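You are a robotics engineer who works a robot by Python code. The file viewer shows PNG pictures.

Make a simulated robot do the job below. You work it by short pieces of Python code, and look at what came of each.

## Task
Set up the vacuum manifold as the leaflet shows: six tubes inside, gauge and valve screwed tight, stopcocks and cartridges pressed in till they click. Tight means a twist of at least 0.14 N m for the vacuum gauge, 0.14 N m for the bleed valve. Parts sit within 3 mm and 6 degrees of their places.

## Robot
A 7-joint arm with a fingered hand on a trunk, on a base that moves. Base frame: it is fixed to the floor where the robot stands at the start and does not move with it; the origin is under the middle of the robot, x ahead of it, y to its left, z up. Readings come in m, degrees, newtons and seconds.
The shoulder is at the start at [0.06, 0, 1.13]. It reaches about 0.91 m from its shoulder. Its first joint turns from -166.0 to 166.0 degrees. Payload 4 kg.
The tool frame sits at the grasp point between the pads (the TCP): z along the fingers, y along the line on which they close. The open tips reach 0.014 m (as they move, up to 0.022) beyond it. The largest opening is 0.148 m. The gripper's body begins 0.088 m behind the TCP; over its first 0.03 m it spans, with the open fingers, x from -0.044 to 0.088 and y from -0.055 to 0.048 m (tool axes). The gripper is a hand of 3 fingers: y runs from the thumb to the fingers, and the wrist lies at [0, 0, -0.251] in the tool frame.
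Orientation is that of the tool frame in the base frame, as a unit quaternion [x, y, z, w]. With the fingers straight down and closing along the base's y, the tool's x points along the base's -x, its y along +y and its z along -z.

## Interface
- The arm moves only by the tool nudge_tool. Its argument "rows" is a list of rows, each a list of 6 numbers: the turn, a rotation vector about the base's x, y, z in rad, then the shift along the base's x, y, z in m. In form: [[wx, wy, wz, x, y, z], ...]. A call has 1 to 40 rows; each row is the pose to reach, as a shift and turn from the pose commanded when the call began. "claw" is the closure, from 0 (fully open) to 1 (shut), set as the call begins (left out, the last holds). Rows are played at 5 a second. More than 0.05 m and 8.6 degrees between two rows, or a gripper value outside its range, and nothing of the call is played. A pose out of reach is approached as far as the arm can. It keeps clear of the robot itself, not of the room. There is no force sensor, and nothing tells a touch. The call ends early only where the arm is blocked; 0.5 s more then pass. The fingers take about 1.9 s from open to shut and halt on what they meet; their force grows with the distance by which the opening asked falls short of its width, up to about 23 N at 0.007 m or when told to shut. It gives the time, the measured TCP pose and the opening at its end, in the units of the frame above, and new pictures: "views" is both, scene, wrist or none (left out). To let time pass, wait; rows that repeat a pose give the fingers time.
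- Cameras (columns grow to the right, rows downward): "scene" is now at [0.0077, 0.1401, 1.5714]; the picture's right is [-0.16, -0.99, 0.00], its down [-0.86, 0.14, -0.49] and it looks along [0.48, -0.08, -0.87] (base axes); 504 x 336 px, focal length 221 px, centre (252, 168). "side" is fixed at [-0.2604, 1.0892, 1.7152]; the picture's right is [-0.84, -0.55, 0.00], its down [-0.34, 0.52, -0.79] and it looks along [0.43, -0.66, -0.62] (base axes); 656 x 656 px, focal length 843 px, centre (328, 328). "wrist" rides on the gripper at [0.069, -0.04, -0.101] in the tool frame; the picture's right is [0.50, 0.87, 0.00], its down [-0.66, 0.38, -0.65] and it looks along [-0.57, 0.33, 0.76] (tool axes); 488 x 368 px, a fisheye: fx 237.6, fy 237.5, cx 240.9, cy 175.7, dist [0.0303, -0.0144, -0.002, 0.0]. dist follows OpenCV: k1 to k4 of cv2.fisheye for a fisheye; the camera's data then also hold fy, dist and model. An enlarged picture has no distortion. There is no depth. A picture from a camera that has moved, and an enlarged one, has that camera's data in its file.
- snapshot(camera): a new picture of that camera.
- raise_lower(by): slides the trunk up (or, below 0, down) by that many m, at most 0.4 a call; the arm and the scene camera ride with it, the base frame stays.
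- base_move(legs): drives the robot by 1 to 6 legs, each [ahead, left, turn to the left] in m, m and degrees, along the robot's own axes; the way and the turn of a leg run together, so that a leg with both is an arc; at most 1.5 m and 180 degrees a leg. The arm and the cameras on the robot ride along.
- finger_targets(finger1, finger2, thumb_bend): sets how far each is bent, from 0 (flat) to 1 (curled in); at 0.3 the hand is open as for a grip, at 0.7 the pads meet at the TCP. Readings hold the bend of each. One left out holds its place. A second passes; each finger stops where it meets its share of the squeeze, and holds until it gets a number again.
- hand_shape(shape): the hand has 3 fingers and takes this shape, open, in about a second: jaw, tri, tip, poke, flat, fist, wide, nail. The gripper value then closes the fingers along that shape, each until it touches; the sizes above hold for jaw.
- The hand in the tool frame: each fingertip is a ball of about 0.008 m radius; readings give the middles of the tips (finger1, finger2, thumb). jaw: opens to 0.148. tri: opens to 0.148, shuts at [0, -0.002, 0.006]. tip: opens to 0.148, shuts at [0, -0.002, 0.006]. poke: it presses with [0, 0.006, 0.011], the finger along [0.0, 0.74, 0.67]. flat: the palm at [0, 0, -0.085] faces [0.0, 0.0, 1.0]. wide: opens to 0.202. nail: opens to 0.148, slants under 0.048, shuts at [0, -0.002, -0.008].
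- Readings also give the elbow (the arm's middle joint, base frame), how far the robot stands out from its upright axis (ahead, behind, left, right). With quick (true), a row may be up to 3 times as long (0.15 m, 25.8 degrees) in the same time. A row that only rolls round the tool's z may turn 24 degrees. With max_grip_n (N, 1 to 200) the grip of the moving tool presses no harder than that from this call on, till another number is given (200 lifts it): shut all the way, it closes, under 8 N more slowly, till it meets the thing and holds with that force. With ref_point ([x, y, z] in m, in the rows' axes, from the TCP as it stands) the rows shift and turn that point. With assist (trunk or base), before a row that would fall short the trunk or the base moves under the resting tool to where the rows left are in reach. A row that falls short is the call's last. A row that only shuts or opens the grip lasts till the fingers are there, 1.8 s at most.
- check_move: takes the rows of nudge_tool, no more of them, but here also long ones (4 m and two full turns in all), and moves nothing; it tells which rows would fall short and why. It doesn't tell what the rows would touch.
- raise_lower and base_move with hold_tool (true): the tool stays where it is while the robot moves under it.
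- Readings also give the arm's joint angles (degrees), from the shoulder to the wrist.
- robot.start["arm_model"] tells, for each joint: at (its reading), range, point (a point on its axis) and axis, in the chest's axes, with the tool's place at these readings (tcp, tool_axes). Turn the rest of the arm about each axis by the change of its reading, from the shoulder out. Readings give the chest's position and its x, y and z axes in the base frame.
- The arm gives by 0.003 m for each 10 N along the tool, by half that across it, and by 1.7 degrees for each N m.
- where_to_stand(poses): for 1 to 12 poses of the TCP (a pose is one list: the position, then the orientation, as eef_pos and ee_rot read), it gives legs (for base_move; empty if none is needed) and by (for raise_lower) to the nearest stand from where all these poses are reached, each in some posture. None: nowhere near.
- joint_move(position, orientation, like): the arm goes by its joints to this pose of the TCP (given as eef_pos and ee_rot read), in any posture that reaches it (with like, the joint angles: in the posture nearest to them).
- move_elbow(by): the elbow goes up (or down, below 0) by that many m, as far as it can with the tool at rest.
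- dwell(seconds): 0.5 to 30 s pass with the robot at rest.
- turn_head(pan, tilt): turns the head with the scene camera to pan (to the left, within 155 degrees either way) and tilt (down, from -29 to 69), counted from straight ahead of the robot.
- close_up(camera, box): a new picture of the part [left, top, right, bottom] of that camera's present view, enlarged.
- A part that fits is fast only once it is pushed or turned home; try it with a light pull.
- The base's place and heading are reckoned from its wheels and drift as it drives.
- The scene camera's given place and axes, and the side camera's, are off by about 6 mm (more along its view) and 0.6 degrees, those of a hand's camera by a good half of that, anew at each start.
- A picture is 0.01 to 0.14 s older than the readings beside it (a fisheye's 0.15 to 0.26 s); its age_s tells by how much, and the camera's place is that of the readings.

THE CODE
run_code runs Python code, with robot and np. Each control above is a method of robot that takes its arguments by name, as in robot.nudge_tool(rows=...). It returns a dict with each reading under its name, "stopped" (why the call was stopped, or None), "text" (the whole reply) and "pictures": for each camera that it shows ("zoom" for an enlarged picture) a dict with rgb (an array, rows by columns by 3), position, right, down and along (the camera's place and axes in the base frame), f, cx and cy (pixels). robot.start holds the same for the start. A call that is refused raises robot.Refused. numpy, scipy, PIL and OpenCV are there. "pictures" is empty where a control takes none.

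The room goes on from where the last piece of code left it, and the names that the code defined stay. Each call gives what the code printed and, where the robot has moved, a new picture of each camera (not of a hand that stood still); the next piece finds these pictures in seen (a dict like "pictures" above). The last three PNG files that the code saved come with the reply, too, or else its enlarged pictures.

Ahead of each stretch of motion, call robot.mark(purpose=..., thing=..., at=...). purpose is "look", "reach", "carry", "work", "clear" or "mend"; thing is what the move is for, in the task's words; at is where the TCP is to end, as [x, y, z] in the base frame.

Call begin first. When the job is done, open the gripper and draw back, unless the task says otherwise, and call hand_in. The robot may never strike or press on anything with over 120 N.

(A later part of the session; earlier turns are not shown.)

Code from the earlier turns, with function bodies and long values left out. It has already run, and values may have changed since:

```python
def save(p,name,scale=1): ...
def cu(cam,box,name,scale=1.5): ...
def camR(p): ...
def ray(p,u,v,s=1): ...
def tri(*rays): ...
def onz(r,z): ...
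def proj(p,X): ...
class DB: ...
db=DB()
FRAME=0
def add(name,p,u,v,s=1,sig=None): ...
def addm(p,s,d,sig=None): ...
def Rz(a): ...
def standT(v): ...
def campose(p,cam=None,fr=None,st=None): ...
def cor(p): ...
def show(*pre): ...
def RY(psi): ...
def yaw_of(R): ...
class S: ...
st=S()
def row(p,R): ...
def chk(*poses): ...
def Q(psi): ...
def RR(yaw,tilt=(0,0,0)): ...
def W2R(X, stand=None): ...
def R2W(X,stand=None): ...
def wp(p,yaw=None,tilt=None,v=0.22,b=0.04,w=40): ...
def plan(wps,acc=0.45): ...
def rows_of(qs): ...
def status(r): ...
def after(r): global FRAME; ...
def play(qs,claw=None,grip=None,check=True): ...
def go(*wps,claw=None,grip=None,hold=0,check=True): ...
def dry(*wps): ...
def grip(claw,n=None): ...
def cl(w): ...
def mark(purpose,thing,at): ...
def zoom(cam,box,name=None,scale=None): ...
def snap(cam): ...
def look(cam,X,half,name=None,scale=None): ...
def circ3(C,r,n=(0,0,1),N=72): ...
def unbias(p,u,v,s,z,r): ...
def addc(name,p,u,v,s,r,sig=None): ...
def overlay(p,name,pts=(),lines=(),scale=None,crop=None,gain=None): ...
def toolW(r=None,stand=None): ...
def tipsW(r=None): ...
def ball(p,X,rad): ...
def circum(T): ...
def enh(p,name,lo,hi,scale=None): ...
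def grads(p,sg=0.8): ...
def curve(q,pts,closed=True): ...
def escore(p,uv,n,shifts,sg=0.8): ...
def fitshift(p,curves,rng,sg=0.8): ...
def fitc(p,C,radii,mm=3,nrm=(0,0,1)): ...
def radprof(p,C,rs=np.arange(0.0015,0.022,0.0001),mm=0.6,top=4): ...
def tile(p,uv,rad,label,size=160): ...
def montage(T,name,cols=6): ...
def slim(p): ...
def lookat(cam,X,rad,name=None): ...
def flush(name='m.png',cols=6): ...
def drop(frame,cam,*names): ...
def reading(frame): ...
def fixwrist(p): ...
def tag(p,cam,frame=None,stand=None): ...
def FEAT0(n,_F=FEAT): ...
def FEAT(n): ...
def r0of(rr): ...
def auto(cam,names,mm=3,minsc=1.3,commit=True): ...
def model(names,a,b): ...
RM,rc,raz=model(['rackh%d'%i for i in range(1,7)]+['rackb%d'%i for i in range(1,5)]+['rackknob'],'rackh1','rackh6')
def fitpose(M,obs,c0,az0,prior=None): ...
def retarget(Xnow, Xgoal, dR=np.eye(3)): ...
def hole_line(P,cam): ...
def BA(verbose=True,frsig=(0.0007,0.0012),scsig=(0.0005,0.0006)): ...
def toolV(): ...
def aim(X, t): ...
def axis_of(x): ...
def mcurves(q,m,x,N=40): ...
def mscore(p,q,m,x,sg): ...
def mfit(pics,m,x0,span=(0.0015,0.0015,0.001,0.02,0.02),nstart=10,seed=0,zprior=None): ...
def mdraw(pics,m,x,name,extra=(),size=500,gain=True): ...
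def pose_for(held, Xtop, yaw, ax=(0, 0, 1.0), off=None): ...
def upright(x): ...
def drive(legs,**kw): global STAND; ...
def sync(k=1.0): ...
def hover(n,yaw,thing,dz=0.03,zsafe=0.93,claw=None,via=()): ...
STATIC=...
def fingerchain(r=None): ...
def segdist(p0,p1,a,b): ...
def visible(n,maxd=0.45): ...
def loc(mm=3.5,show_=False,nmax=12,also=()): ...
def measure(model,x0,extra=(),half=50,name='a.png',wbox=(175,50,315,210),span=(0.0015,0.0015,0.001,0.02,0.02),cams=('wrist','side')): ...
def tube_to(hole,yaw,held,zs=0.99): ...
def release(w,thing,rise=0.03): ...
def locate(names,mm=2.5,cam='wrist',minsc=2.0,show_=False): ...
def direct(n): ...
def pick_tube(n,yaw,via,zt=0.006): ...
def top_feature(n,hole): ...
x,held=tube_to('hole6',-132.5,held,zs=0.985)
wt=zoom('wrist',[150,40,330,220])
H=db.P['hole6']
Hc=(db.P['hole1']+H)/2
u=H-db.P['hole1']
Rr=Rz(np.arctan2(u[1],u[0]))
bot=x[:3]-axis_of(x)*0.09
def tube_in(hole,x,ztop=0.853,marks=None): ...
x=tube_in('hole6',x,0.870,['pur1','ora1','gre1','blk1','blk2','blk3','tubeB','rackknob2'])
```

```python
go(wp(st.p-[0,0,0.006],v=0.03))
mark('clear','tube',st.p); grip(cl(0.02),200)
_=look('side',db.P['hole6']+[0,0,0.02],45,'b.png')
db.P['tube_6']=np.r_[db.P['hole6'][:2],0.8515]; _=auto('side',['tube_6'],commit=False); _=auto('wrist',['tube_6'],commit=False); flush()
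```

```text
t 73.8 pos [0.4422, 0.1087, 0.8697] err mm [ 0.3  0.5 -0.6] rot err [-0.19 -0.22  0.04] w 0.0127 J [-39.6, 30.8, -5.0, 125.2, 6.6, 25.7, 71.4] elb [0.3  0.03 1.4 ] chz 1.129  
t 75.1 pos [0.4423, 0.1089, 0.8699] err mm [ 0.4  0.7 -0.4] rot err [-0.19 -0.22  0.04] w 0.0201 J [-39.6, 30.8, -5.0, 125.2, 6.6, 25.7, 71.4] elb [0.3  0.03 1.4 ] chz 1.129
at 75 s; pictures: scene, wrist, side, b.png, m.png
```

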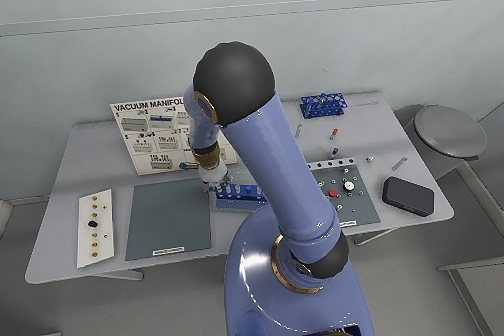

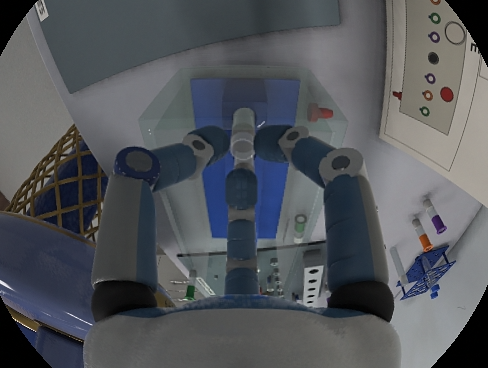

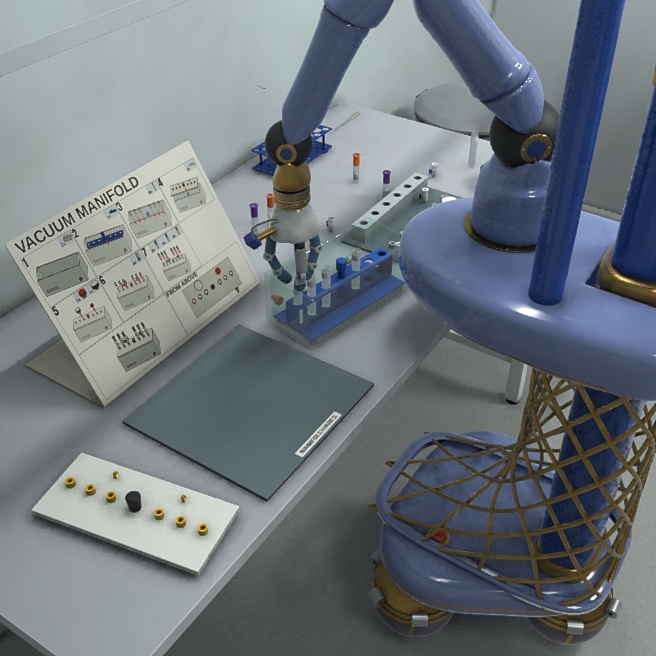

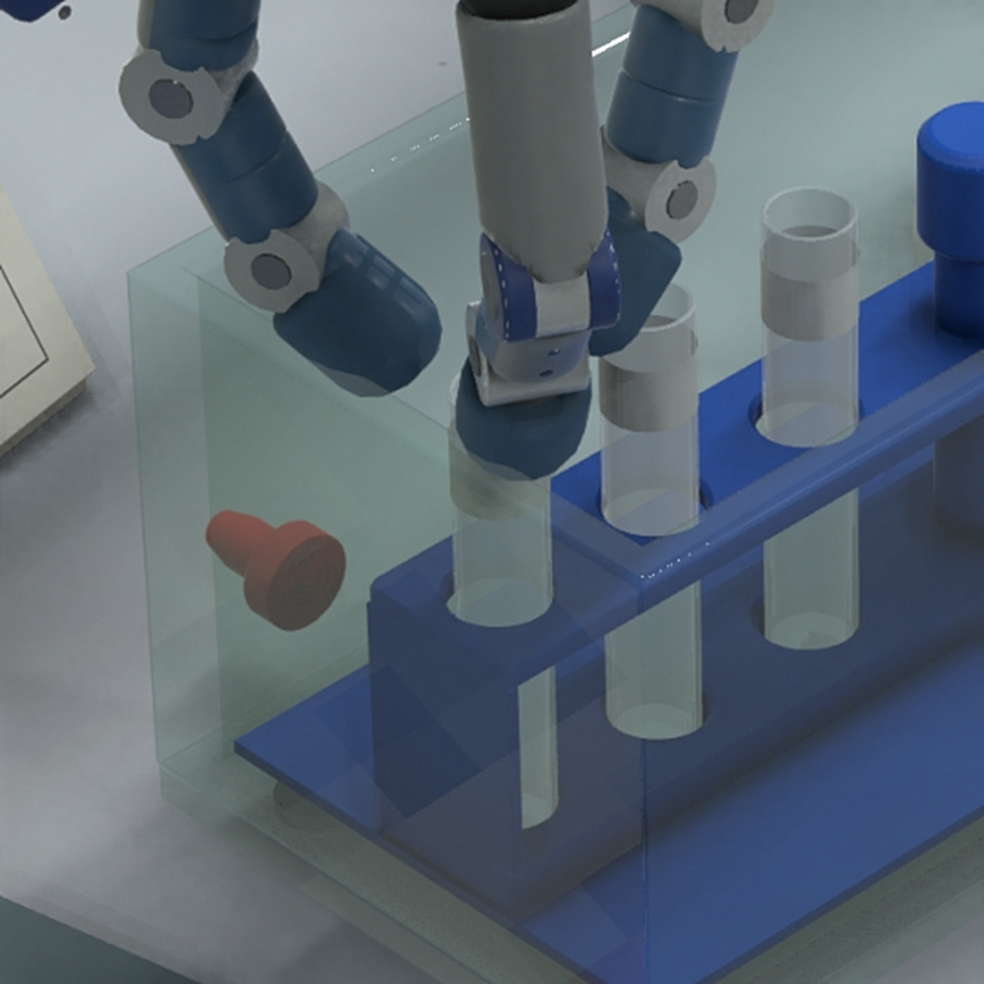

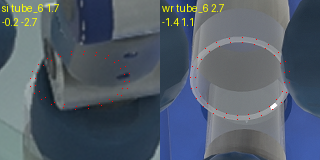

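```python
X=W2R(db.P['hole2'])
for tl in ([0,0,0],[0,-0.03,0],[0,0.03,0]):
    for z in (0.975,):
        print(tl,end=' '); dry(wp(st.p+[0.03,-0.03,0.1]),wp([X[0],X[1],z],-132.5,tl),wp(X+[0,0,0.047]))
```

```text
[0, 0, 0] 11 every row is in reach
fingertips at the last pose, as now bent (base frame): [[0.421, -0.067, 0.852], [0.4, -0.09, 0.853], [0.391, -0.061, 0.852]]
[0, -0.03, 0] 11 would fall short: row 8, 9, 10, 11 (row 8: joint 4 at its end (1 is at the shoulder); short by 0.007 m and 0.0 degrees; the last pose is in reach with the trunk moved by -0.1 m; with assist the robot looks for a place from which the rows are in reach)
fingertips at the last pose, as now bent (base frame): [[0.421, -0.067, 0.852], [0.4, -0.09, 0.853], [0.391, -0.061, 0.851]]
[0, 0.03, 0] 11 every row is in reach
fingertips at the last pose, as now bent (base frame): [[0.42, -0.067, 0.851], [0.4, -0.09, 0.853], [0.391, -0.061, 0.852]]
at 75 s; pictures: scene, wrist, side
```

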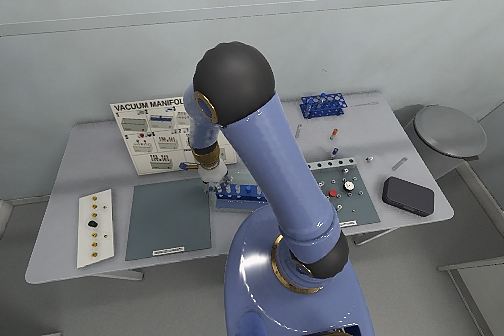

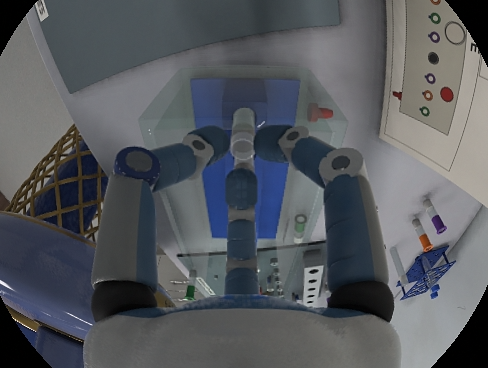

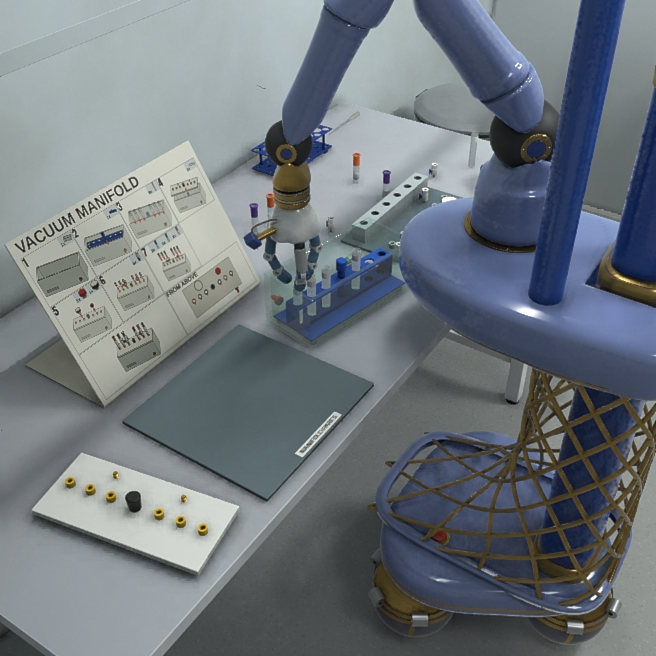

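```python
X=W2R(db.P['tubeB']); mark('reach','tube',X+[0,0,0.004])
go(wp(st.p+[0,0,0.03],v=0.1,b=0.012),wp(st.p+[0.04,-0.04,0.07],-132.5,[0,0,0],b=0.03),wp([0.70,-0.19,0.94]))
r=drive([[-0.052,-0.032,0]]); sync()
hover('tubeB',-132.5,'tube',claw=cl(0.028))
_=auto('scene',['lidp1','lidp3','lidp6','lidknob','sc2','tubeF','tube_4','tube_5','tube_6','rackknob2'],mm=7,minsc=1.9)
_=auto('wrist',[n for n in STATIC if visible(n) and n!='rackknob2'][:14]+['tubeB'],mm=6,minsc=2.3); flush(); BA()
```

```text
t 78.1 pos [0.7004, -0.1894, 0.9409] err mm [0.4 0.6 0.9] rot err [0.1  0.05 0.04] w 0.0208 J [3.4, 46.9, -9.3, 76.0, 8.3, 57.7, 27.9] elb [ 0.41 -0.12  1.33] chz 1.129  
t 79.5 pos [0.6479, -0.2224, 0.941] err mm [ 0.5 -1.1  1. ] rot err [ 0.15 -0.06 -0.36] w 0.0208 J [3.3, 46.8, -9.4, 76.2, 8.2, 57.5, 28.0] elb [ 0.36 -0.16  1.33] chz 1.1296  
[0.0878, -0.0977, -0.3] [0.0346, -0.1333, 0.1]
t 81.2 pos [0.6853, -0.2684, 0.8656] err mm [ 0.2 -0.6 -0.1] rot err [0.1  0.05 0.04] w 0.028 J [8.4, 62.0, -8.6, 60.5, 9.1, 58.1, 24.8] elb [ 0.4  -0.19  1.25] chz 1.1296  
BA rms 0.49 n 402 big: [('tubeF', 'si', 0, 4.8), ('tubeF', 'sc', 0, 4.0)]
side [ 2.1  2.4 10.8] [-0.31 -0.09  0.12] sd [1.3 2.2 2.1] [0.04 0.05 0.04]
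scene [ 0.8 -0.5 -9.4] [ 0.25 -0.19 -0.14] sd [1.1 1.6 2.4] [0.07 0.06 0.05]
wrist [-0.1 -1.2 -2.7] [ 0.11 -0.26  0.04] sd [0.3 1.7 2. ] [0.03 0.03 0.04]
stand 1 [-0.8  0.5] 0.12; stand 2 [-0.5  0.7] 0.18; frame off [-0.1  0.  -0.2] [ 0.03 -0.05  0.01]
at 81 s; pictures: scene, wrist, side, m.png
```

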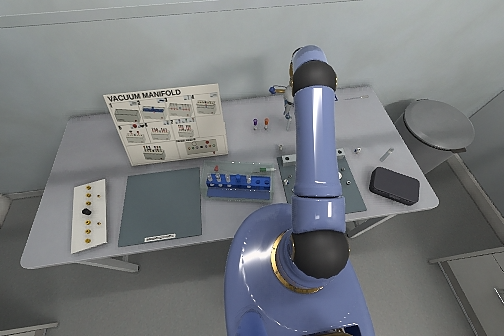

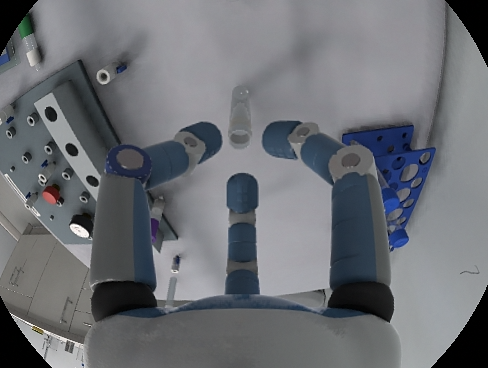

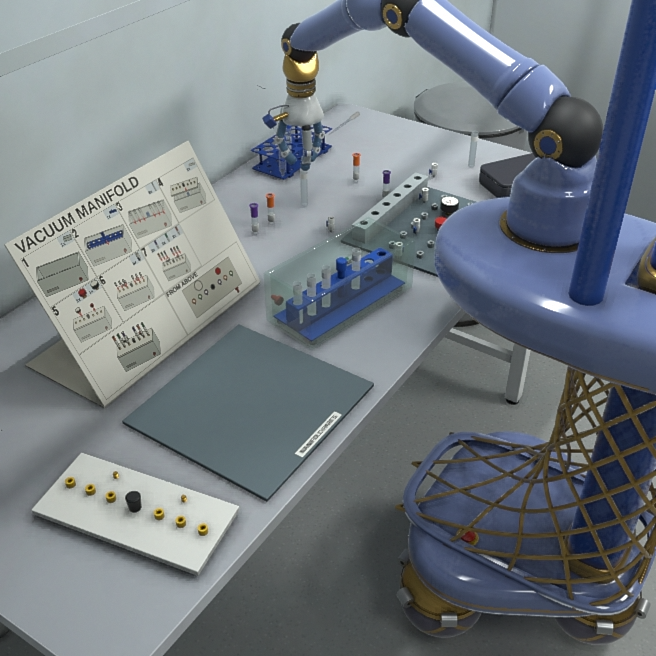

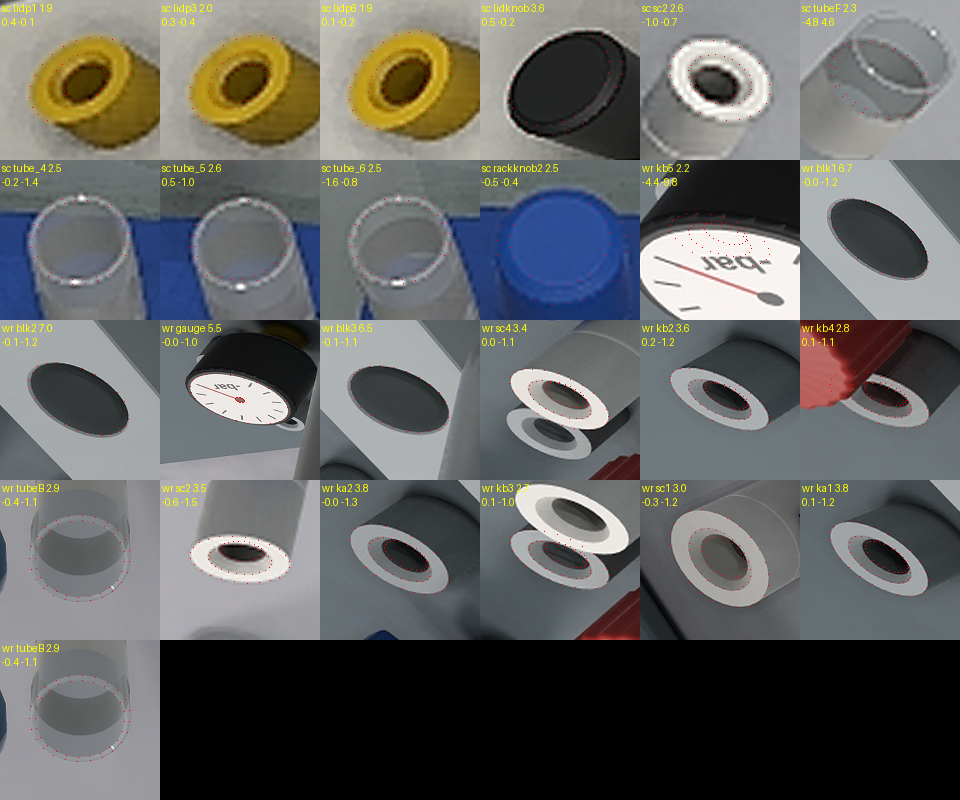

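```python
drop(FRAME,'scene','tubeF'); BA(False); STATIC.add('tube_6'); db.groups['intube'].append('tube_6')
X=db.P['tubeB']; pn=aim(X,[0,0,0.006]); print((pn-st.p)*1000); assert np.linalg.norm((pn-st.p)[:2])<0.005
go(wp(pn,v=0.06)); grip(1.0,10); STATIC.discard('tubeB'); print(circum(st.r['fingertips']))
loc(); x,held=measure('tube',np.r_[X+[0,0,0.001],0,0],name='b.png')
assert 0.002<held['top'][2]<0.0075
x,held=tube_to('hole2',-132.5,held,zs=0.985)
```

```text
BA rms 0.43 n 401 big: []
stand 1 [-0.8  0.5] 0.12; stand 2 [-0.4  0.8] 0.18; frame off [-0.1  0.  -0.2] [ 0.04 -0.05  0.  ]
[ -1.4436  -0.4809 -23.7006]
t 82.3 pos [0.6848, -0.2697, 0.8424] err mm [ 1.1 -1.4  0.4] rot err [ 0.15 -0.06  0.04] w 0.028 J [8.7, 64.1, -8.4, 60.7, 9.3, 55.7, 24.6] elb [ 0.41 -0.19  1.25] chz 1.1296  
t 83.7 pos [0.6848, -0.2698, 0.8425] err mm [ 1.1 -1.5  0.5] rot err [ 0.15 -0.06  0.04] w 0.0125 J [8.7, 64.1, -8.4, 60.7, 9.3, 55.7, 24.6] elb [ 0.41 -0.19  1.25] chz 1.1296  
(array([0.0018, 0.0001]), np.float64(0.013471518351390446))
locate [-0.61 -0.86  0.2 ] [ 0.04  0.01 -0.04] {'sc1': 0.4, 'blk2': 0.1, 'blk3': 0.5, 'blk1': 0.3, 'ka2': 0.3, 'ka1': 0.3, 'sc4': 0.3, 'ka5': 3.1, 'gauge': 0.4, 'kb4': 0.2, 'sc6': 1.1}
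fit -8.4 top [ 0.6857 -0.2652  0.8372] tilt [-1.02  0.31] others [(np.float64(-8.4), 0.0), (np.float64(-8.4), 0.0), (np.float64(-8.39), 0.1)]
in hand [ 1.6 -0.1  4. ] [-0.3 -0.9]
t 87.5 pos [0.4007, -0.0749, 0.9115] err mm [-1.4  0.2 -2.5] rot err [-0.14 -0.02  0.04] w 0.0126 J [-16.2, 18.3, -5.9, 135.9, 4.5, 26.3, 48.7] elb [ 0.23 -0.1   1.44] chz 1.1296  
locate [-0.53  0.75 -1.51] [-0.06  0.15 -0.01] {'tube_3': 4.9, 'rackknob2': 0.2, 'hole2': 1.1, 'ka1': 0.4, 'ka2': 0.4, 'sc4': 0.2, 'sc1': 0.4, 'sc6': 0.1, 'ka4': 0.1, 'ora1': 0.2}
fit -8.83 top [ 0.4029 -0.0716  0.909 ] tilt [1.17 1.61] others [(np.float64(-8.82), 0.1), (np.float64(-8.8), 0.1), (np.float64(-8.55), 1.4)]
in hand [2.3 0.5 4.7] [ 1.8 -0.5]
bottom-hole [-1.8 -2.4  8.1] top-hole [ 0.1  0.1 98. ]
at 88 s; pictures: scene, wrist, side, b.png, a.png
```

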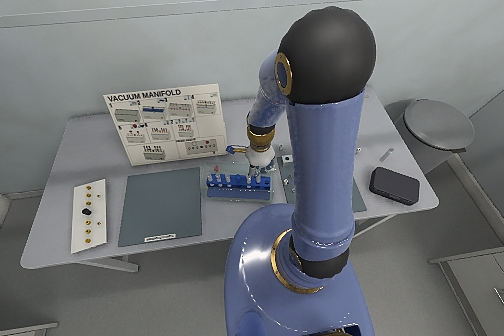

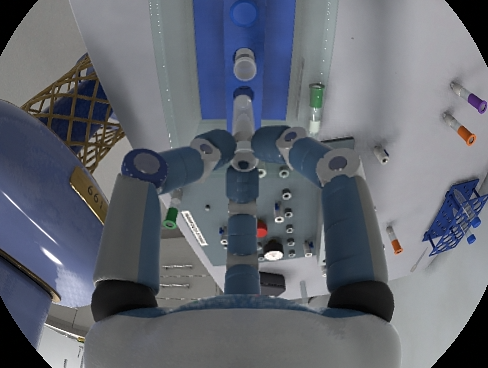

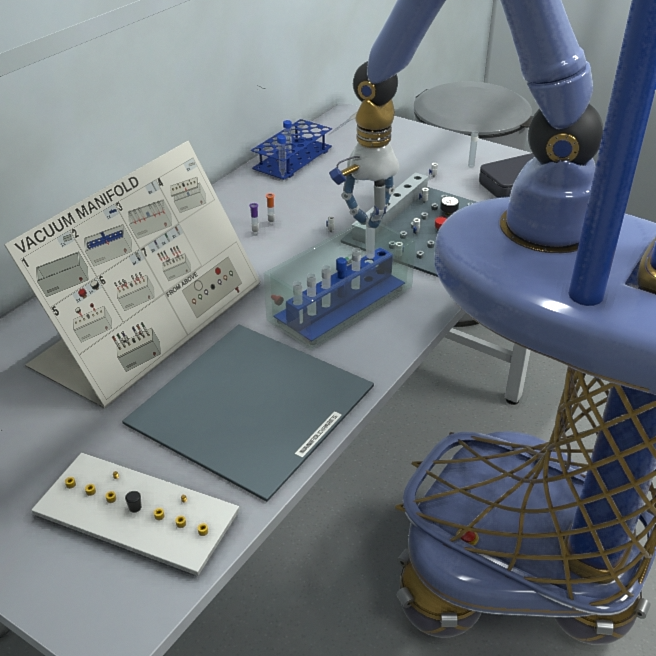

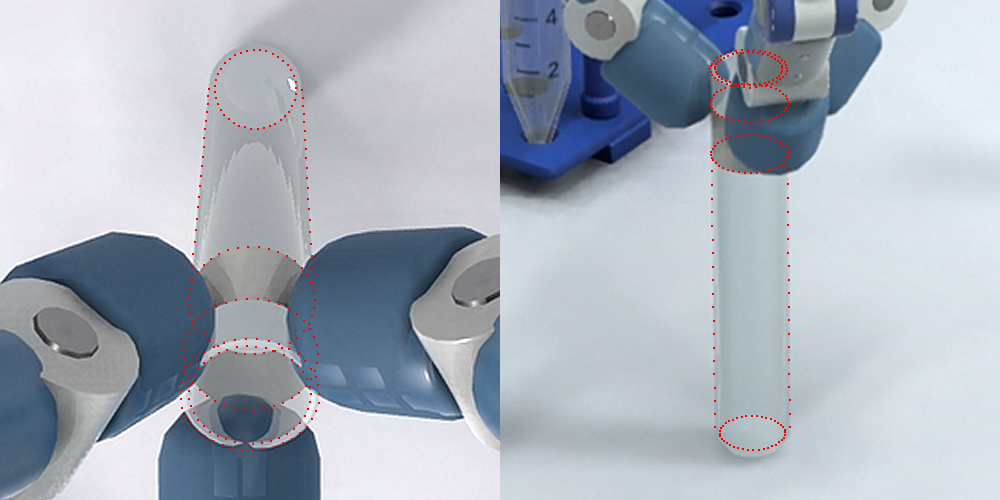

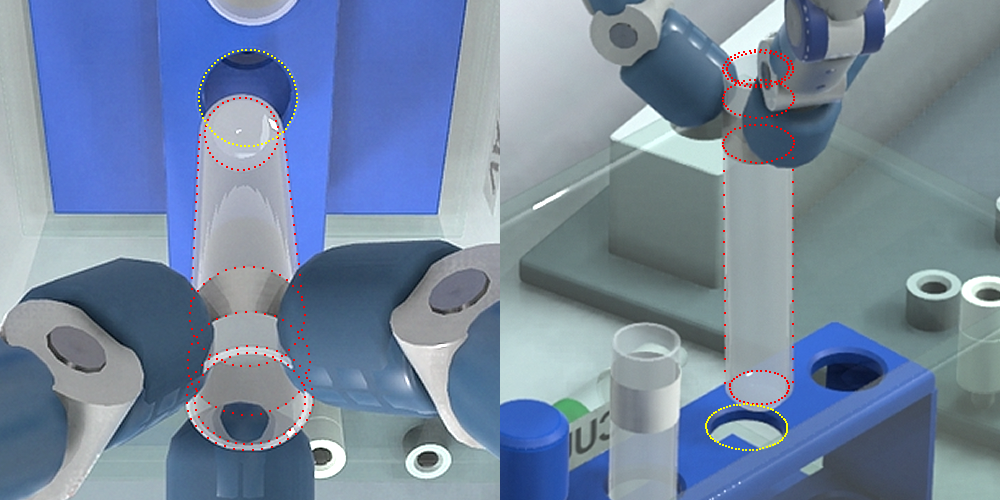

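```python
STATIC.discard('hole2')
x=tube_in('hole2',x)
```

```text
t 89.8 pos [0.4035, -0.0752, 0.8585] err mm [1.5 0.1 0.6] rot err [-0.02 -0.21  0.29] w 0.0123 J [-11.0, 27.8, -1.6, 137.1, 9.4, 14.1, 42.6] elb [ 0.28 -0.1   1.41] chz 1.1296  
locate [ 0.01  0.04 -0.06] [ 0.    0.18 -0.06] {'tube_3': 4.2, 'rackknob2': 0.4, 'ka1': 1.1, 'ka2': 0.6, 'sc4': 0.6, 'sc1': 0.4, 'sc6': 0.8, 'ka4': 0.4, 'ka5': 2.1}
fit -8.0 top [ 0.4045 -0.0718  0.8537] tilt [0.56 0.25] others [(np.float64(-8.0), 0.0), (np.float64(-7.92), 0.3), (np.float64(-7.75), 0.9)]
in hand [2.3 0.  4.4] [ 2.5 -0.2]
top-hole [ 1.6 -0.1 42.7] at lower plate [  0.8  -0.5 -42. ]
at 90 s; pictures: scene, wrist, side, a.png
```

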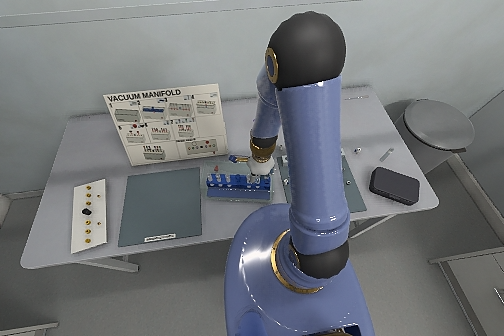

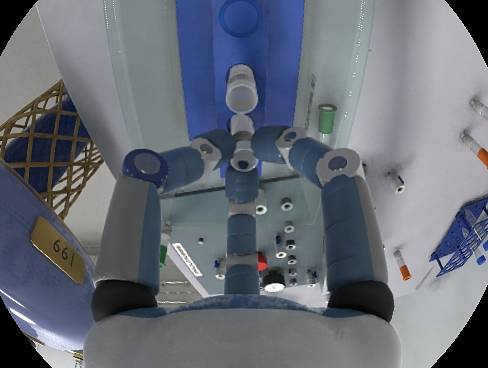

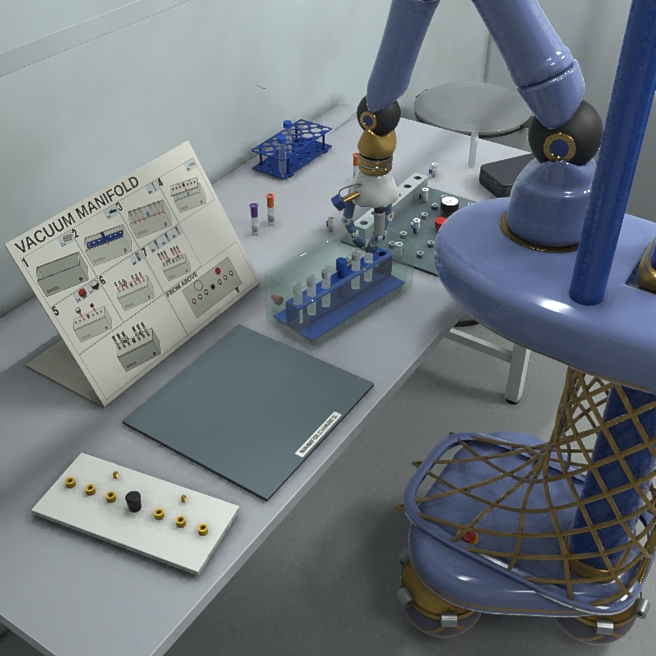

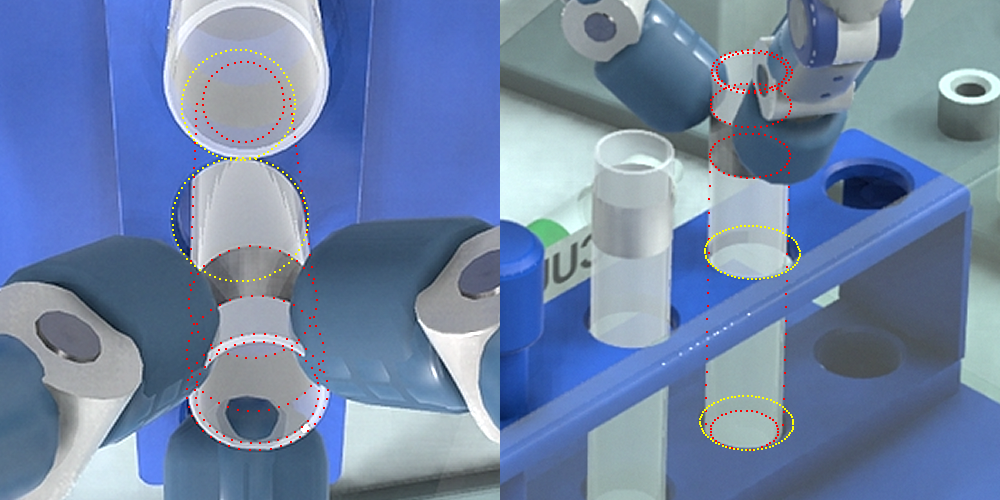

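```python
STATIC.discard('ka5')
up=release(0.026,'tube')
x,held=pick_tube('tubeF',-192.5,[up,wp(st.p+[0.015,-0.05,0.075],-136,[0,0,0],b=0.03)],zt=0.007)
```

```text
t 90.9 pos [0.4034, -0.0752, 0.8586] err mm [1.4 0.1 0.7] rot err [-0.08 -0.36  0.28] w 0.0257 J [-11.0, 27.7, -1.6, 137.1, 9.4, 14.1, 42.6] elb [ 0.28 -0.1   1.41] chz 1.1296  
t 95.1 pos [0.4491, -0.6363, 0.865] err mm [ 0.4 -2.1 -1. ] rot err [-0.13 -0.1   0.21] w 0.0271 J [44.3, 65.1, -22.1, 57.1, 23.0, 61.3, 36.6] elb [ 0.31 -0.37  1.24] chz 1.1296  
locate [-1.19  0.17 -0.6 ] [0.01 0.01 0.01] {'tubeF': 2.9, 'sc2': 1.6, 'ka6': 1.9, 'kb6': 0.9, 'gauge': 0.3, 'kb5': 1.2}
BA rms 0.43 n 438 big: []
stand 1 [-0.7  0.4] 0.12; stand 2 [-0.4  0.6] 0.22; frame off [-0.5  0.3 -0.4] [-0.   -0.04 -0.01]
tubeF direct-map [ 0. -0.  0.] score 2.8
tube in tool [-0.5  0.1 30.1]
t 96.1 pos [0.4496, -0.6354, 0.8428] err mm [ 1.4 -1.2 -0.1] rot err [-0.14 -0.22  0.21] w 0.0271 J [44.6, 67.3, -21.6, 57.0, 23.3, 59.2, 36.4] elb [ 0.32 -0.37  1.23] chz 1.1296  
t 97.4 pos [0.4496, -0.6353, 0.8429] err mm [ 1.4 -1.1  0. ] rot err [-0.14 -0.22  0.21] w 0.0119 J [44.6, 67.3, -21.6, 57.0, 23.3, 59.2, 36.4] elb [ 0.32 -0.37  1.23] chz 1.1296  
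(array([ 0.001 , -0.0004]), np.float64(0.012854354504265638))
locate [-0.38 -0.71  0.86] [0.02 0.   0.05] {'sc2': 0.4, 'ka6': 0.2, 'kb6': 0.3, 'kb5': 0.7}
fit -8.93 top [ 0.4515 -0.6331  0.8369] tilt [0.09 0.  ] others [(np.float64(-8.93), 0.0), (np.float64(-8.92), 0.0), (np.float64(-8.9), 0.3)]
in hand [0.7 0.  4.7] [0.3 0. ]
at 97 s; pictures: scene, wrist, side, a.png
```

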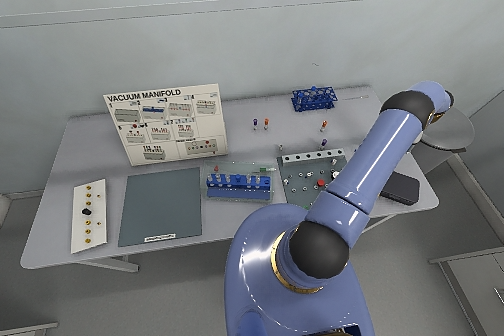

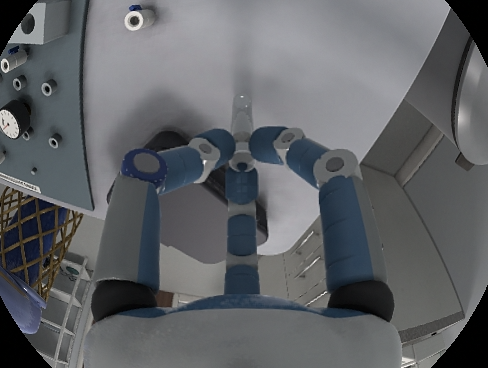

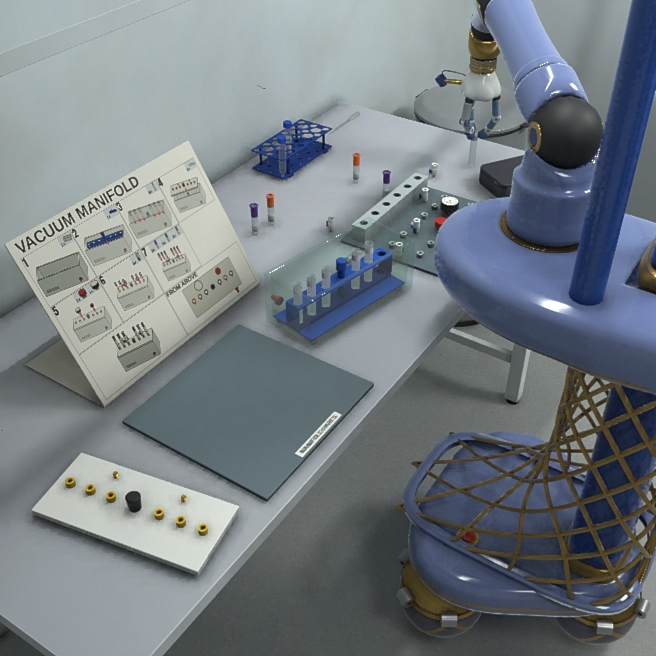

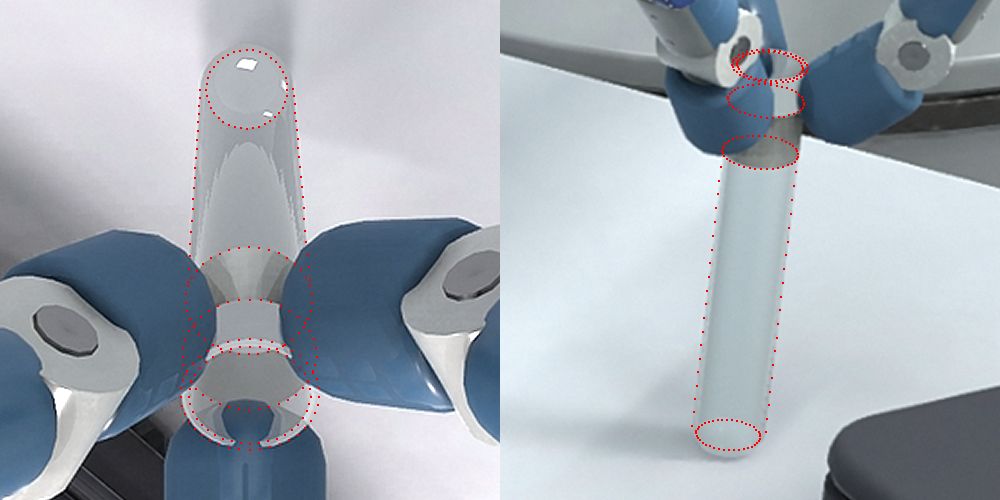

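```python
x,held=tube_to('hole1',-192.5,held,zs=0.985)
```

```text
t 102.1 pos [0.3946, -0.1077, 0.915] err mm [-0.2  0.1  0.2] rot err [-0.09 -0.08  0.21] w 0.012 J [-18.6, 17.0, -14.3, 138.3, 9.3, 25.4, 98.4] elb [ 0.22 -0.1   1.44] chz 1.1296  
locate [-0.47 -0.79  1.56] [ 0.02  0.13 -0.01] {'tube_3': 1.3, 'hole1': 3.4, 'sc5': 0.9, 'tube_4': 1.8, 'kb1': 1.0, 'ka1': 0.9, 'blk1': 0.5, 'blk2': 0.2, 'valve': 0.8, 'gauge': 0.4, 'ka6': 1.0}
fit -8.96 top [ 0.3957 -0.1056  0.9093] tilt [-0.1 -0.8] others [(np.float64(-8.94), 0.1), (np.float64(-8.91), 0.3), (np.float64(-8.9), 0.1)]
in hand [1.2 0.2 4.2] [0.3 1. ]
bottom-hole [0.5 1.5 8.2] top-hole [ 0.3  0.2 98.2]
at 102 s; pictures: scene, wrist, side, a.png
```

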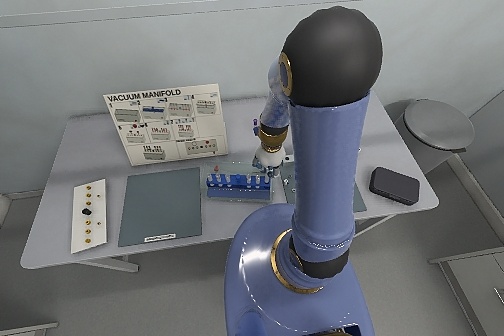

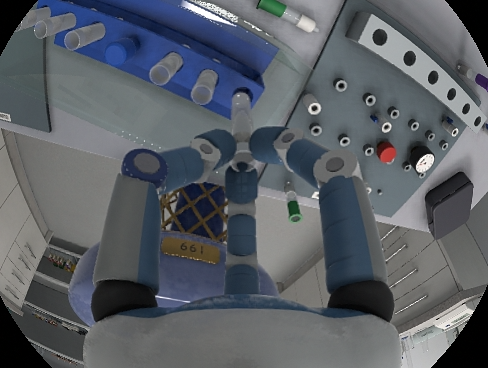

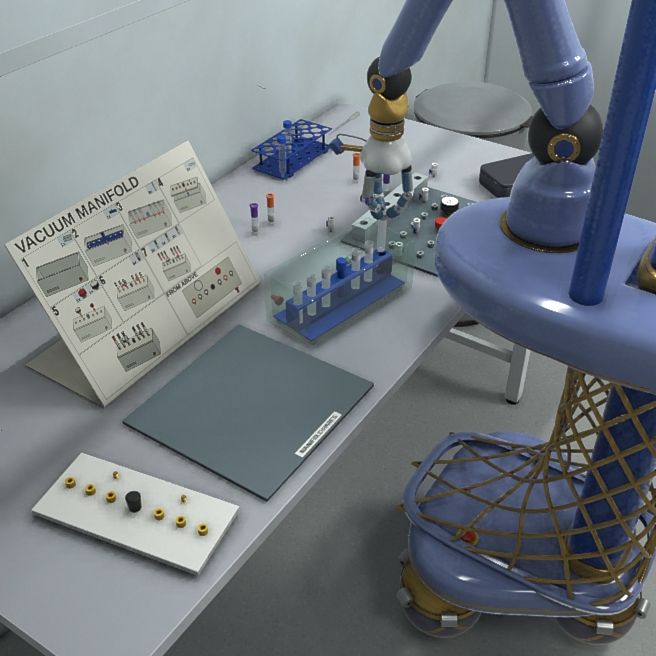

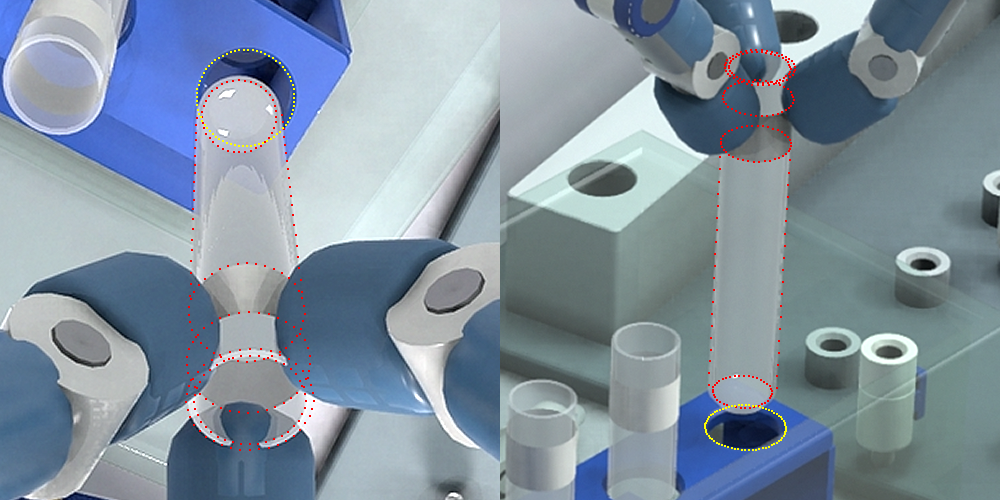

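```python
STATIC.discard('hole1'); STATIC-= {'tube_3','tube_4','tube_5','tube_6'}
x=tube_in('hole1',x,0.8665)
```

```text
t 104.0 pos [0.3948, -0.109, 0.8715] err mm [ 0.3 -1.  -0.5] rot err [ 0.27 -0.02  0.33] w 0.012 J [-15.5, 25.1, -10.8, 138.3, 13.0, 17.4, 95.3] elb [ 0.26 -0.09  1.42] chz 1.1296  
locate [ 0.26 -0.14 -0.33] [ 0.02  0.01 -0.02] {'rackknob2': 1.1, 'sc5': 0.7, 'ka1': 0.5, 'blk1': 0.4, 'gre1': 1.7, 'ka2': 0.2, 'sc4': 0.2, 'kb3': 0.1, 'blk3': 0.1, 'blk4': 0.2, 'kb5': 0.5, 'ka6': 0.4}
fit -8.15 top [ 0.3969 -0.1066  0.8665] tilt [-0.04 -0.23] others [(np.float64(-8.15), 0.2), (np.float64(-8.14), 0.1), (np.float64(-8.06), 0.3)]
in hand [0.9 0.4 4.7] [0.2 0.9]
top-hole [ 1.5 -0.7 55.5] at lower plate [  1.6  -0.3 -42.1]
at 104 s; pictures: scene, wrist, side, a.png
```

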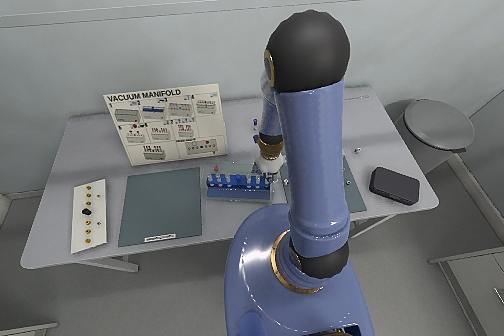

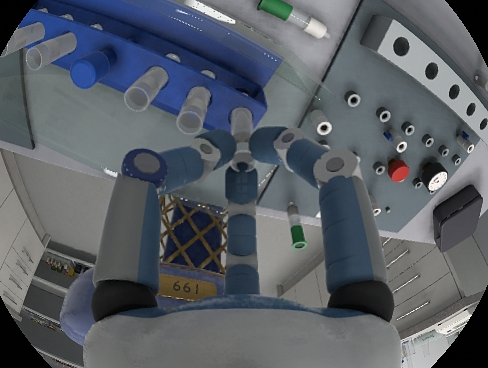

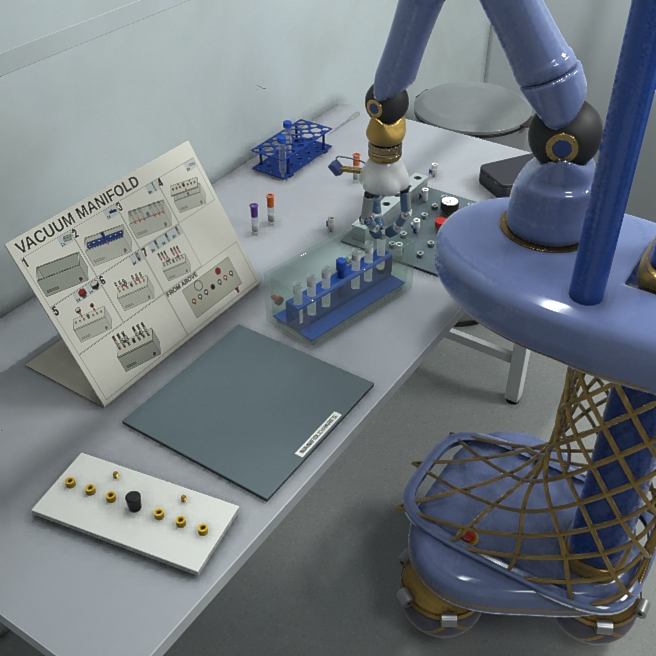

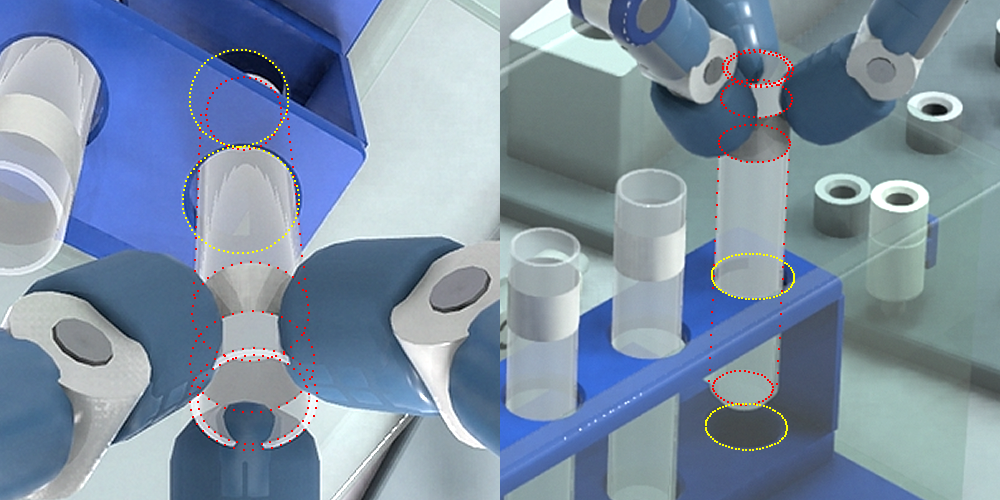

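```python
go(wp(st.p+[-0.0016,0.0005,-0.0015],v=0.02))
mark('clear','tube',st.p); grip(cl(0.02),200)
_=look('side',db.P['rackknob2']-[0,0,0.03],80,'b.png')
for i in (1,2): db.P['tube_%d'%i]=np.r_[db.P['hole%d'%i][:2],0.8515]
_=auto('side',['tube_%d'%i for i in range(1,7)],commit=False); _=auto('wrist',['tube_1','tube_2','tube_3'],commit=False); flush()
```

```text
t 104.4 pos [0.3942, -0.1081, 0.8703] err mm [ 1.3 -0.6 -0.2] rot err [ 0.38 -0.04  0.33] w 0.012 J [-15.5, 25.2, -10.6, 138.7, 13.2, 16.9, 95.2] elb [ 0.26 -0.09  1.42] chz 1.1296  
t 105.6 pos [0.3942, -0.1082, 0.8704] err mm [ 1.3 -0.7 -0.1] rot err [ 0.38 -0.04  0.33] w 0.0186 J [-15.4, 25.2, -10.6, 138.7, 13.2, 16.9, 95.2] elb [ 0.26 -0.09  1.42] chz 1.1296
at 106 s; pictures: scene, wrist, side, b.png, m.png
```

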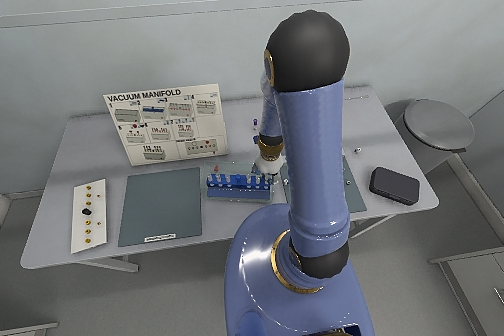

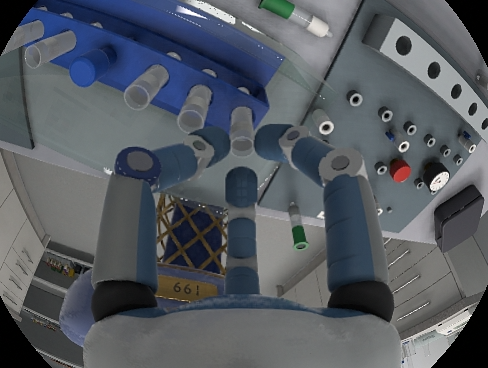

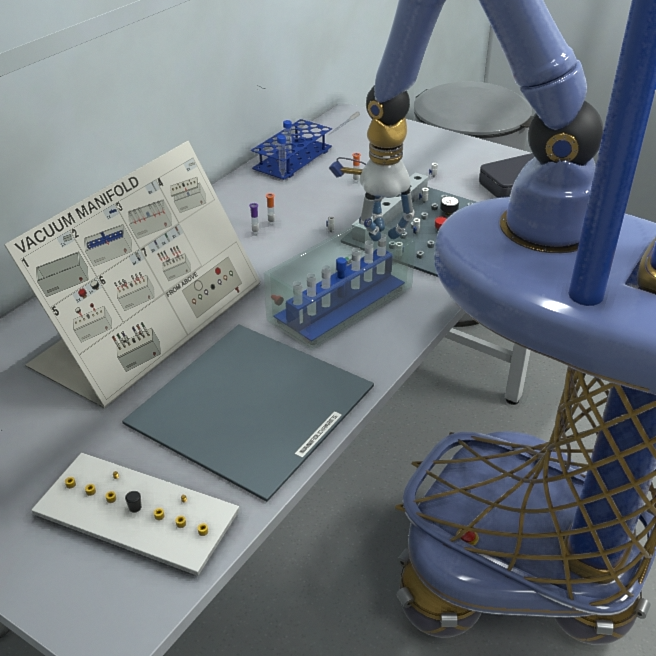

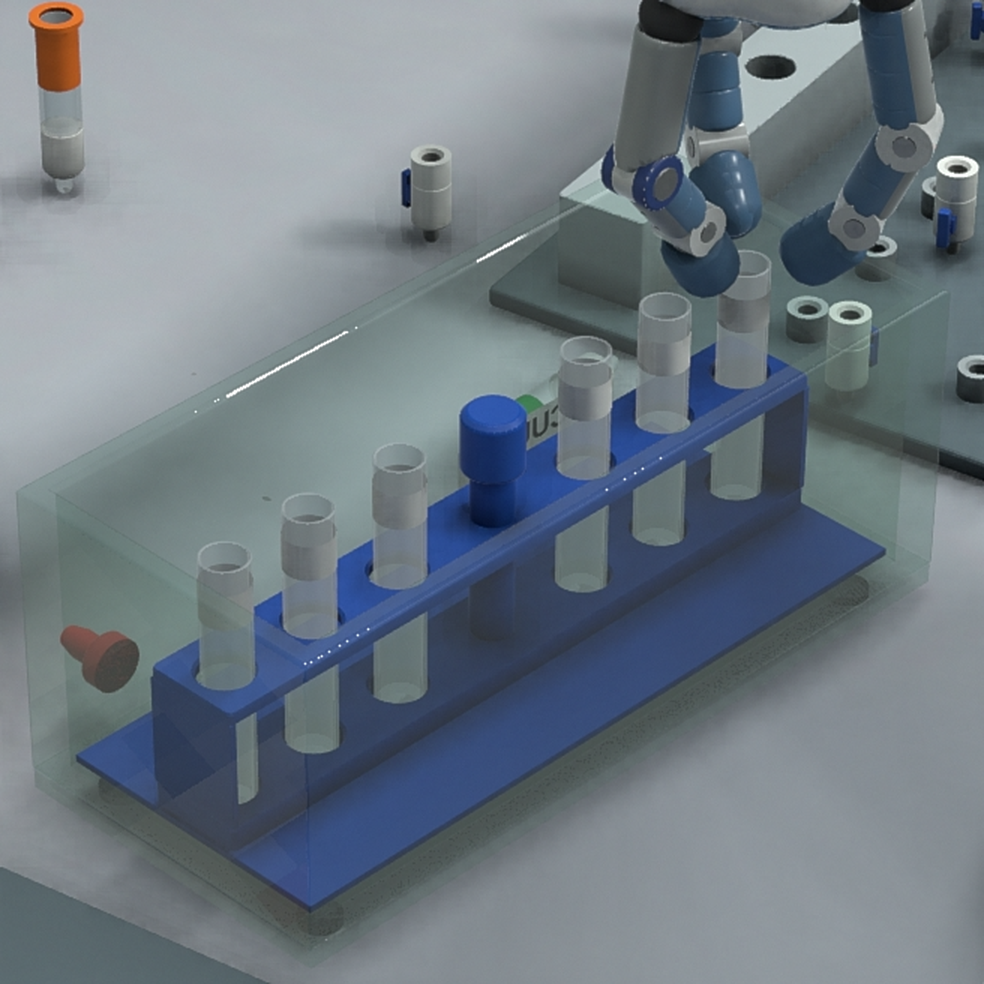

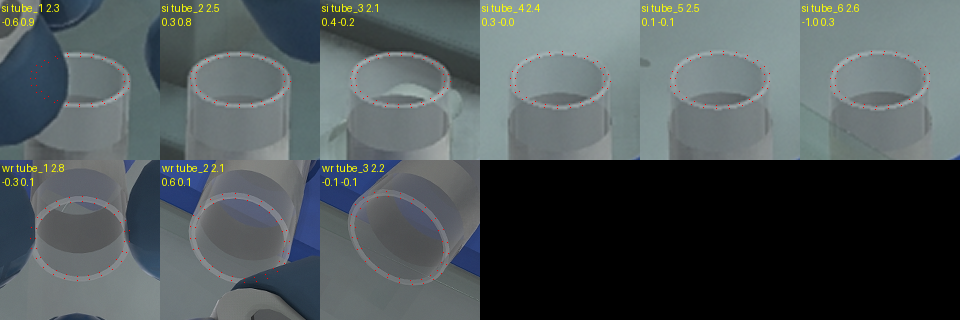

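```python
BA(False); X=W2R(db.P['lidknob']); print(X); mark('reach','lid',X+[0,0,0.002])
go(wp(st.p+[0,0,0.03],v=0.1,b=0.012),wp(st.p+[0.015,0.03,0.07],-185,[0,0,0],b=0.03),wp([0.44,0.05,0.95],-150))
r=drive([[-0.035,0.233,0]]); sync()
hover('lidknob',-80,'lid',claw=cl(0.036),zsafe=0.90,dz=0.035)
_=auto('scene',['sc2','sc3','blk6','gauge','tube_5','tube_6','ora2','pur1','lidp1'],mm=7,minsc=2.1)
_=auto('wrist',[n for n in ['lidp%d'%i for i in range(1,7)]+['studA','studB'] if visible(n)]+['lidknob'],mm=6,minsc=2.1); flush(); BA()
wt=zoom('wrist',[130,20,350,240],'a.png')
```

```text
BA rms 0.44 n 465 big: []
stand 1 [-0.7  0.4] 0.13; stand 2 [-0.4  0.6] 0.23; [0.3988 0.5794 0.7879]
t 108.3 pos [0.4405, 0.0491, 0.9496] err mm [ 0.5 -0.9 -0.4] rot err [-0.11 -0.03  0.27] w 0.0194 J [-30.9, 22.0, -3.4, 119.1, 1.9, 39.0, 85.7] elb [ 0.23 -0.05  1.43] chz 1.1296  
t 110.5 pos [0.4038, 0.2833, 0.9493] err mm [ 1.4  0.9 -0.7] rot err [0.   0.   0.37] w 0.0194 J [-30.9, 22.0, -3.4, 119.2, 1.9, 38.9, 85.8] elb [0.2  0.18 1.43] chz 1.1308  
[0.0348, -0.1332, 0.1] [-0.0031, 0.0999, -0.0]
t 113.8 pos [0.4008, 0.579, 0.8226] err mm [ 2.  -0.4 -0.3] rot err [-0.25  0.06 -0.18] w 0.0354 J [-48.4, 63.3, 11.7, 66.9, -13.6, 51.2, 52.2] elb [0.26 0.34 1.25] chz 1.1301  
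BA rms 0.45 n 480 big: []
side [ 1.8  2.4 10.9] [-0.31 -0.08  0.09] sd [1.2 2.2 2. ] [0.04 0.04 0.04]
scene [ 1.  -0.3 -9.5] [ 0.27 -0.19 -0.14] sd [0.8 1.5 2.3] [0.06 0.05 0.04]
wrist [-0.1 -1.  -2.8] [ 0.12 -0.24  0.02] sd [0.2 1.7 2. ] [0.02 0.03 0.03]
stand 1 [-0.7  0.4] 0.13; stand 2 [-0.4  0.6] 0.23; stand 3 [ 0.9 -3.5] 0.45; frame off [0.3 0.  0.1] [ 0.01 -0.    0.01]
at 114 s; pictures: scene, wrist, side, m.png, a.png
```

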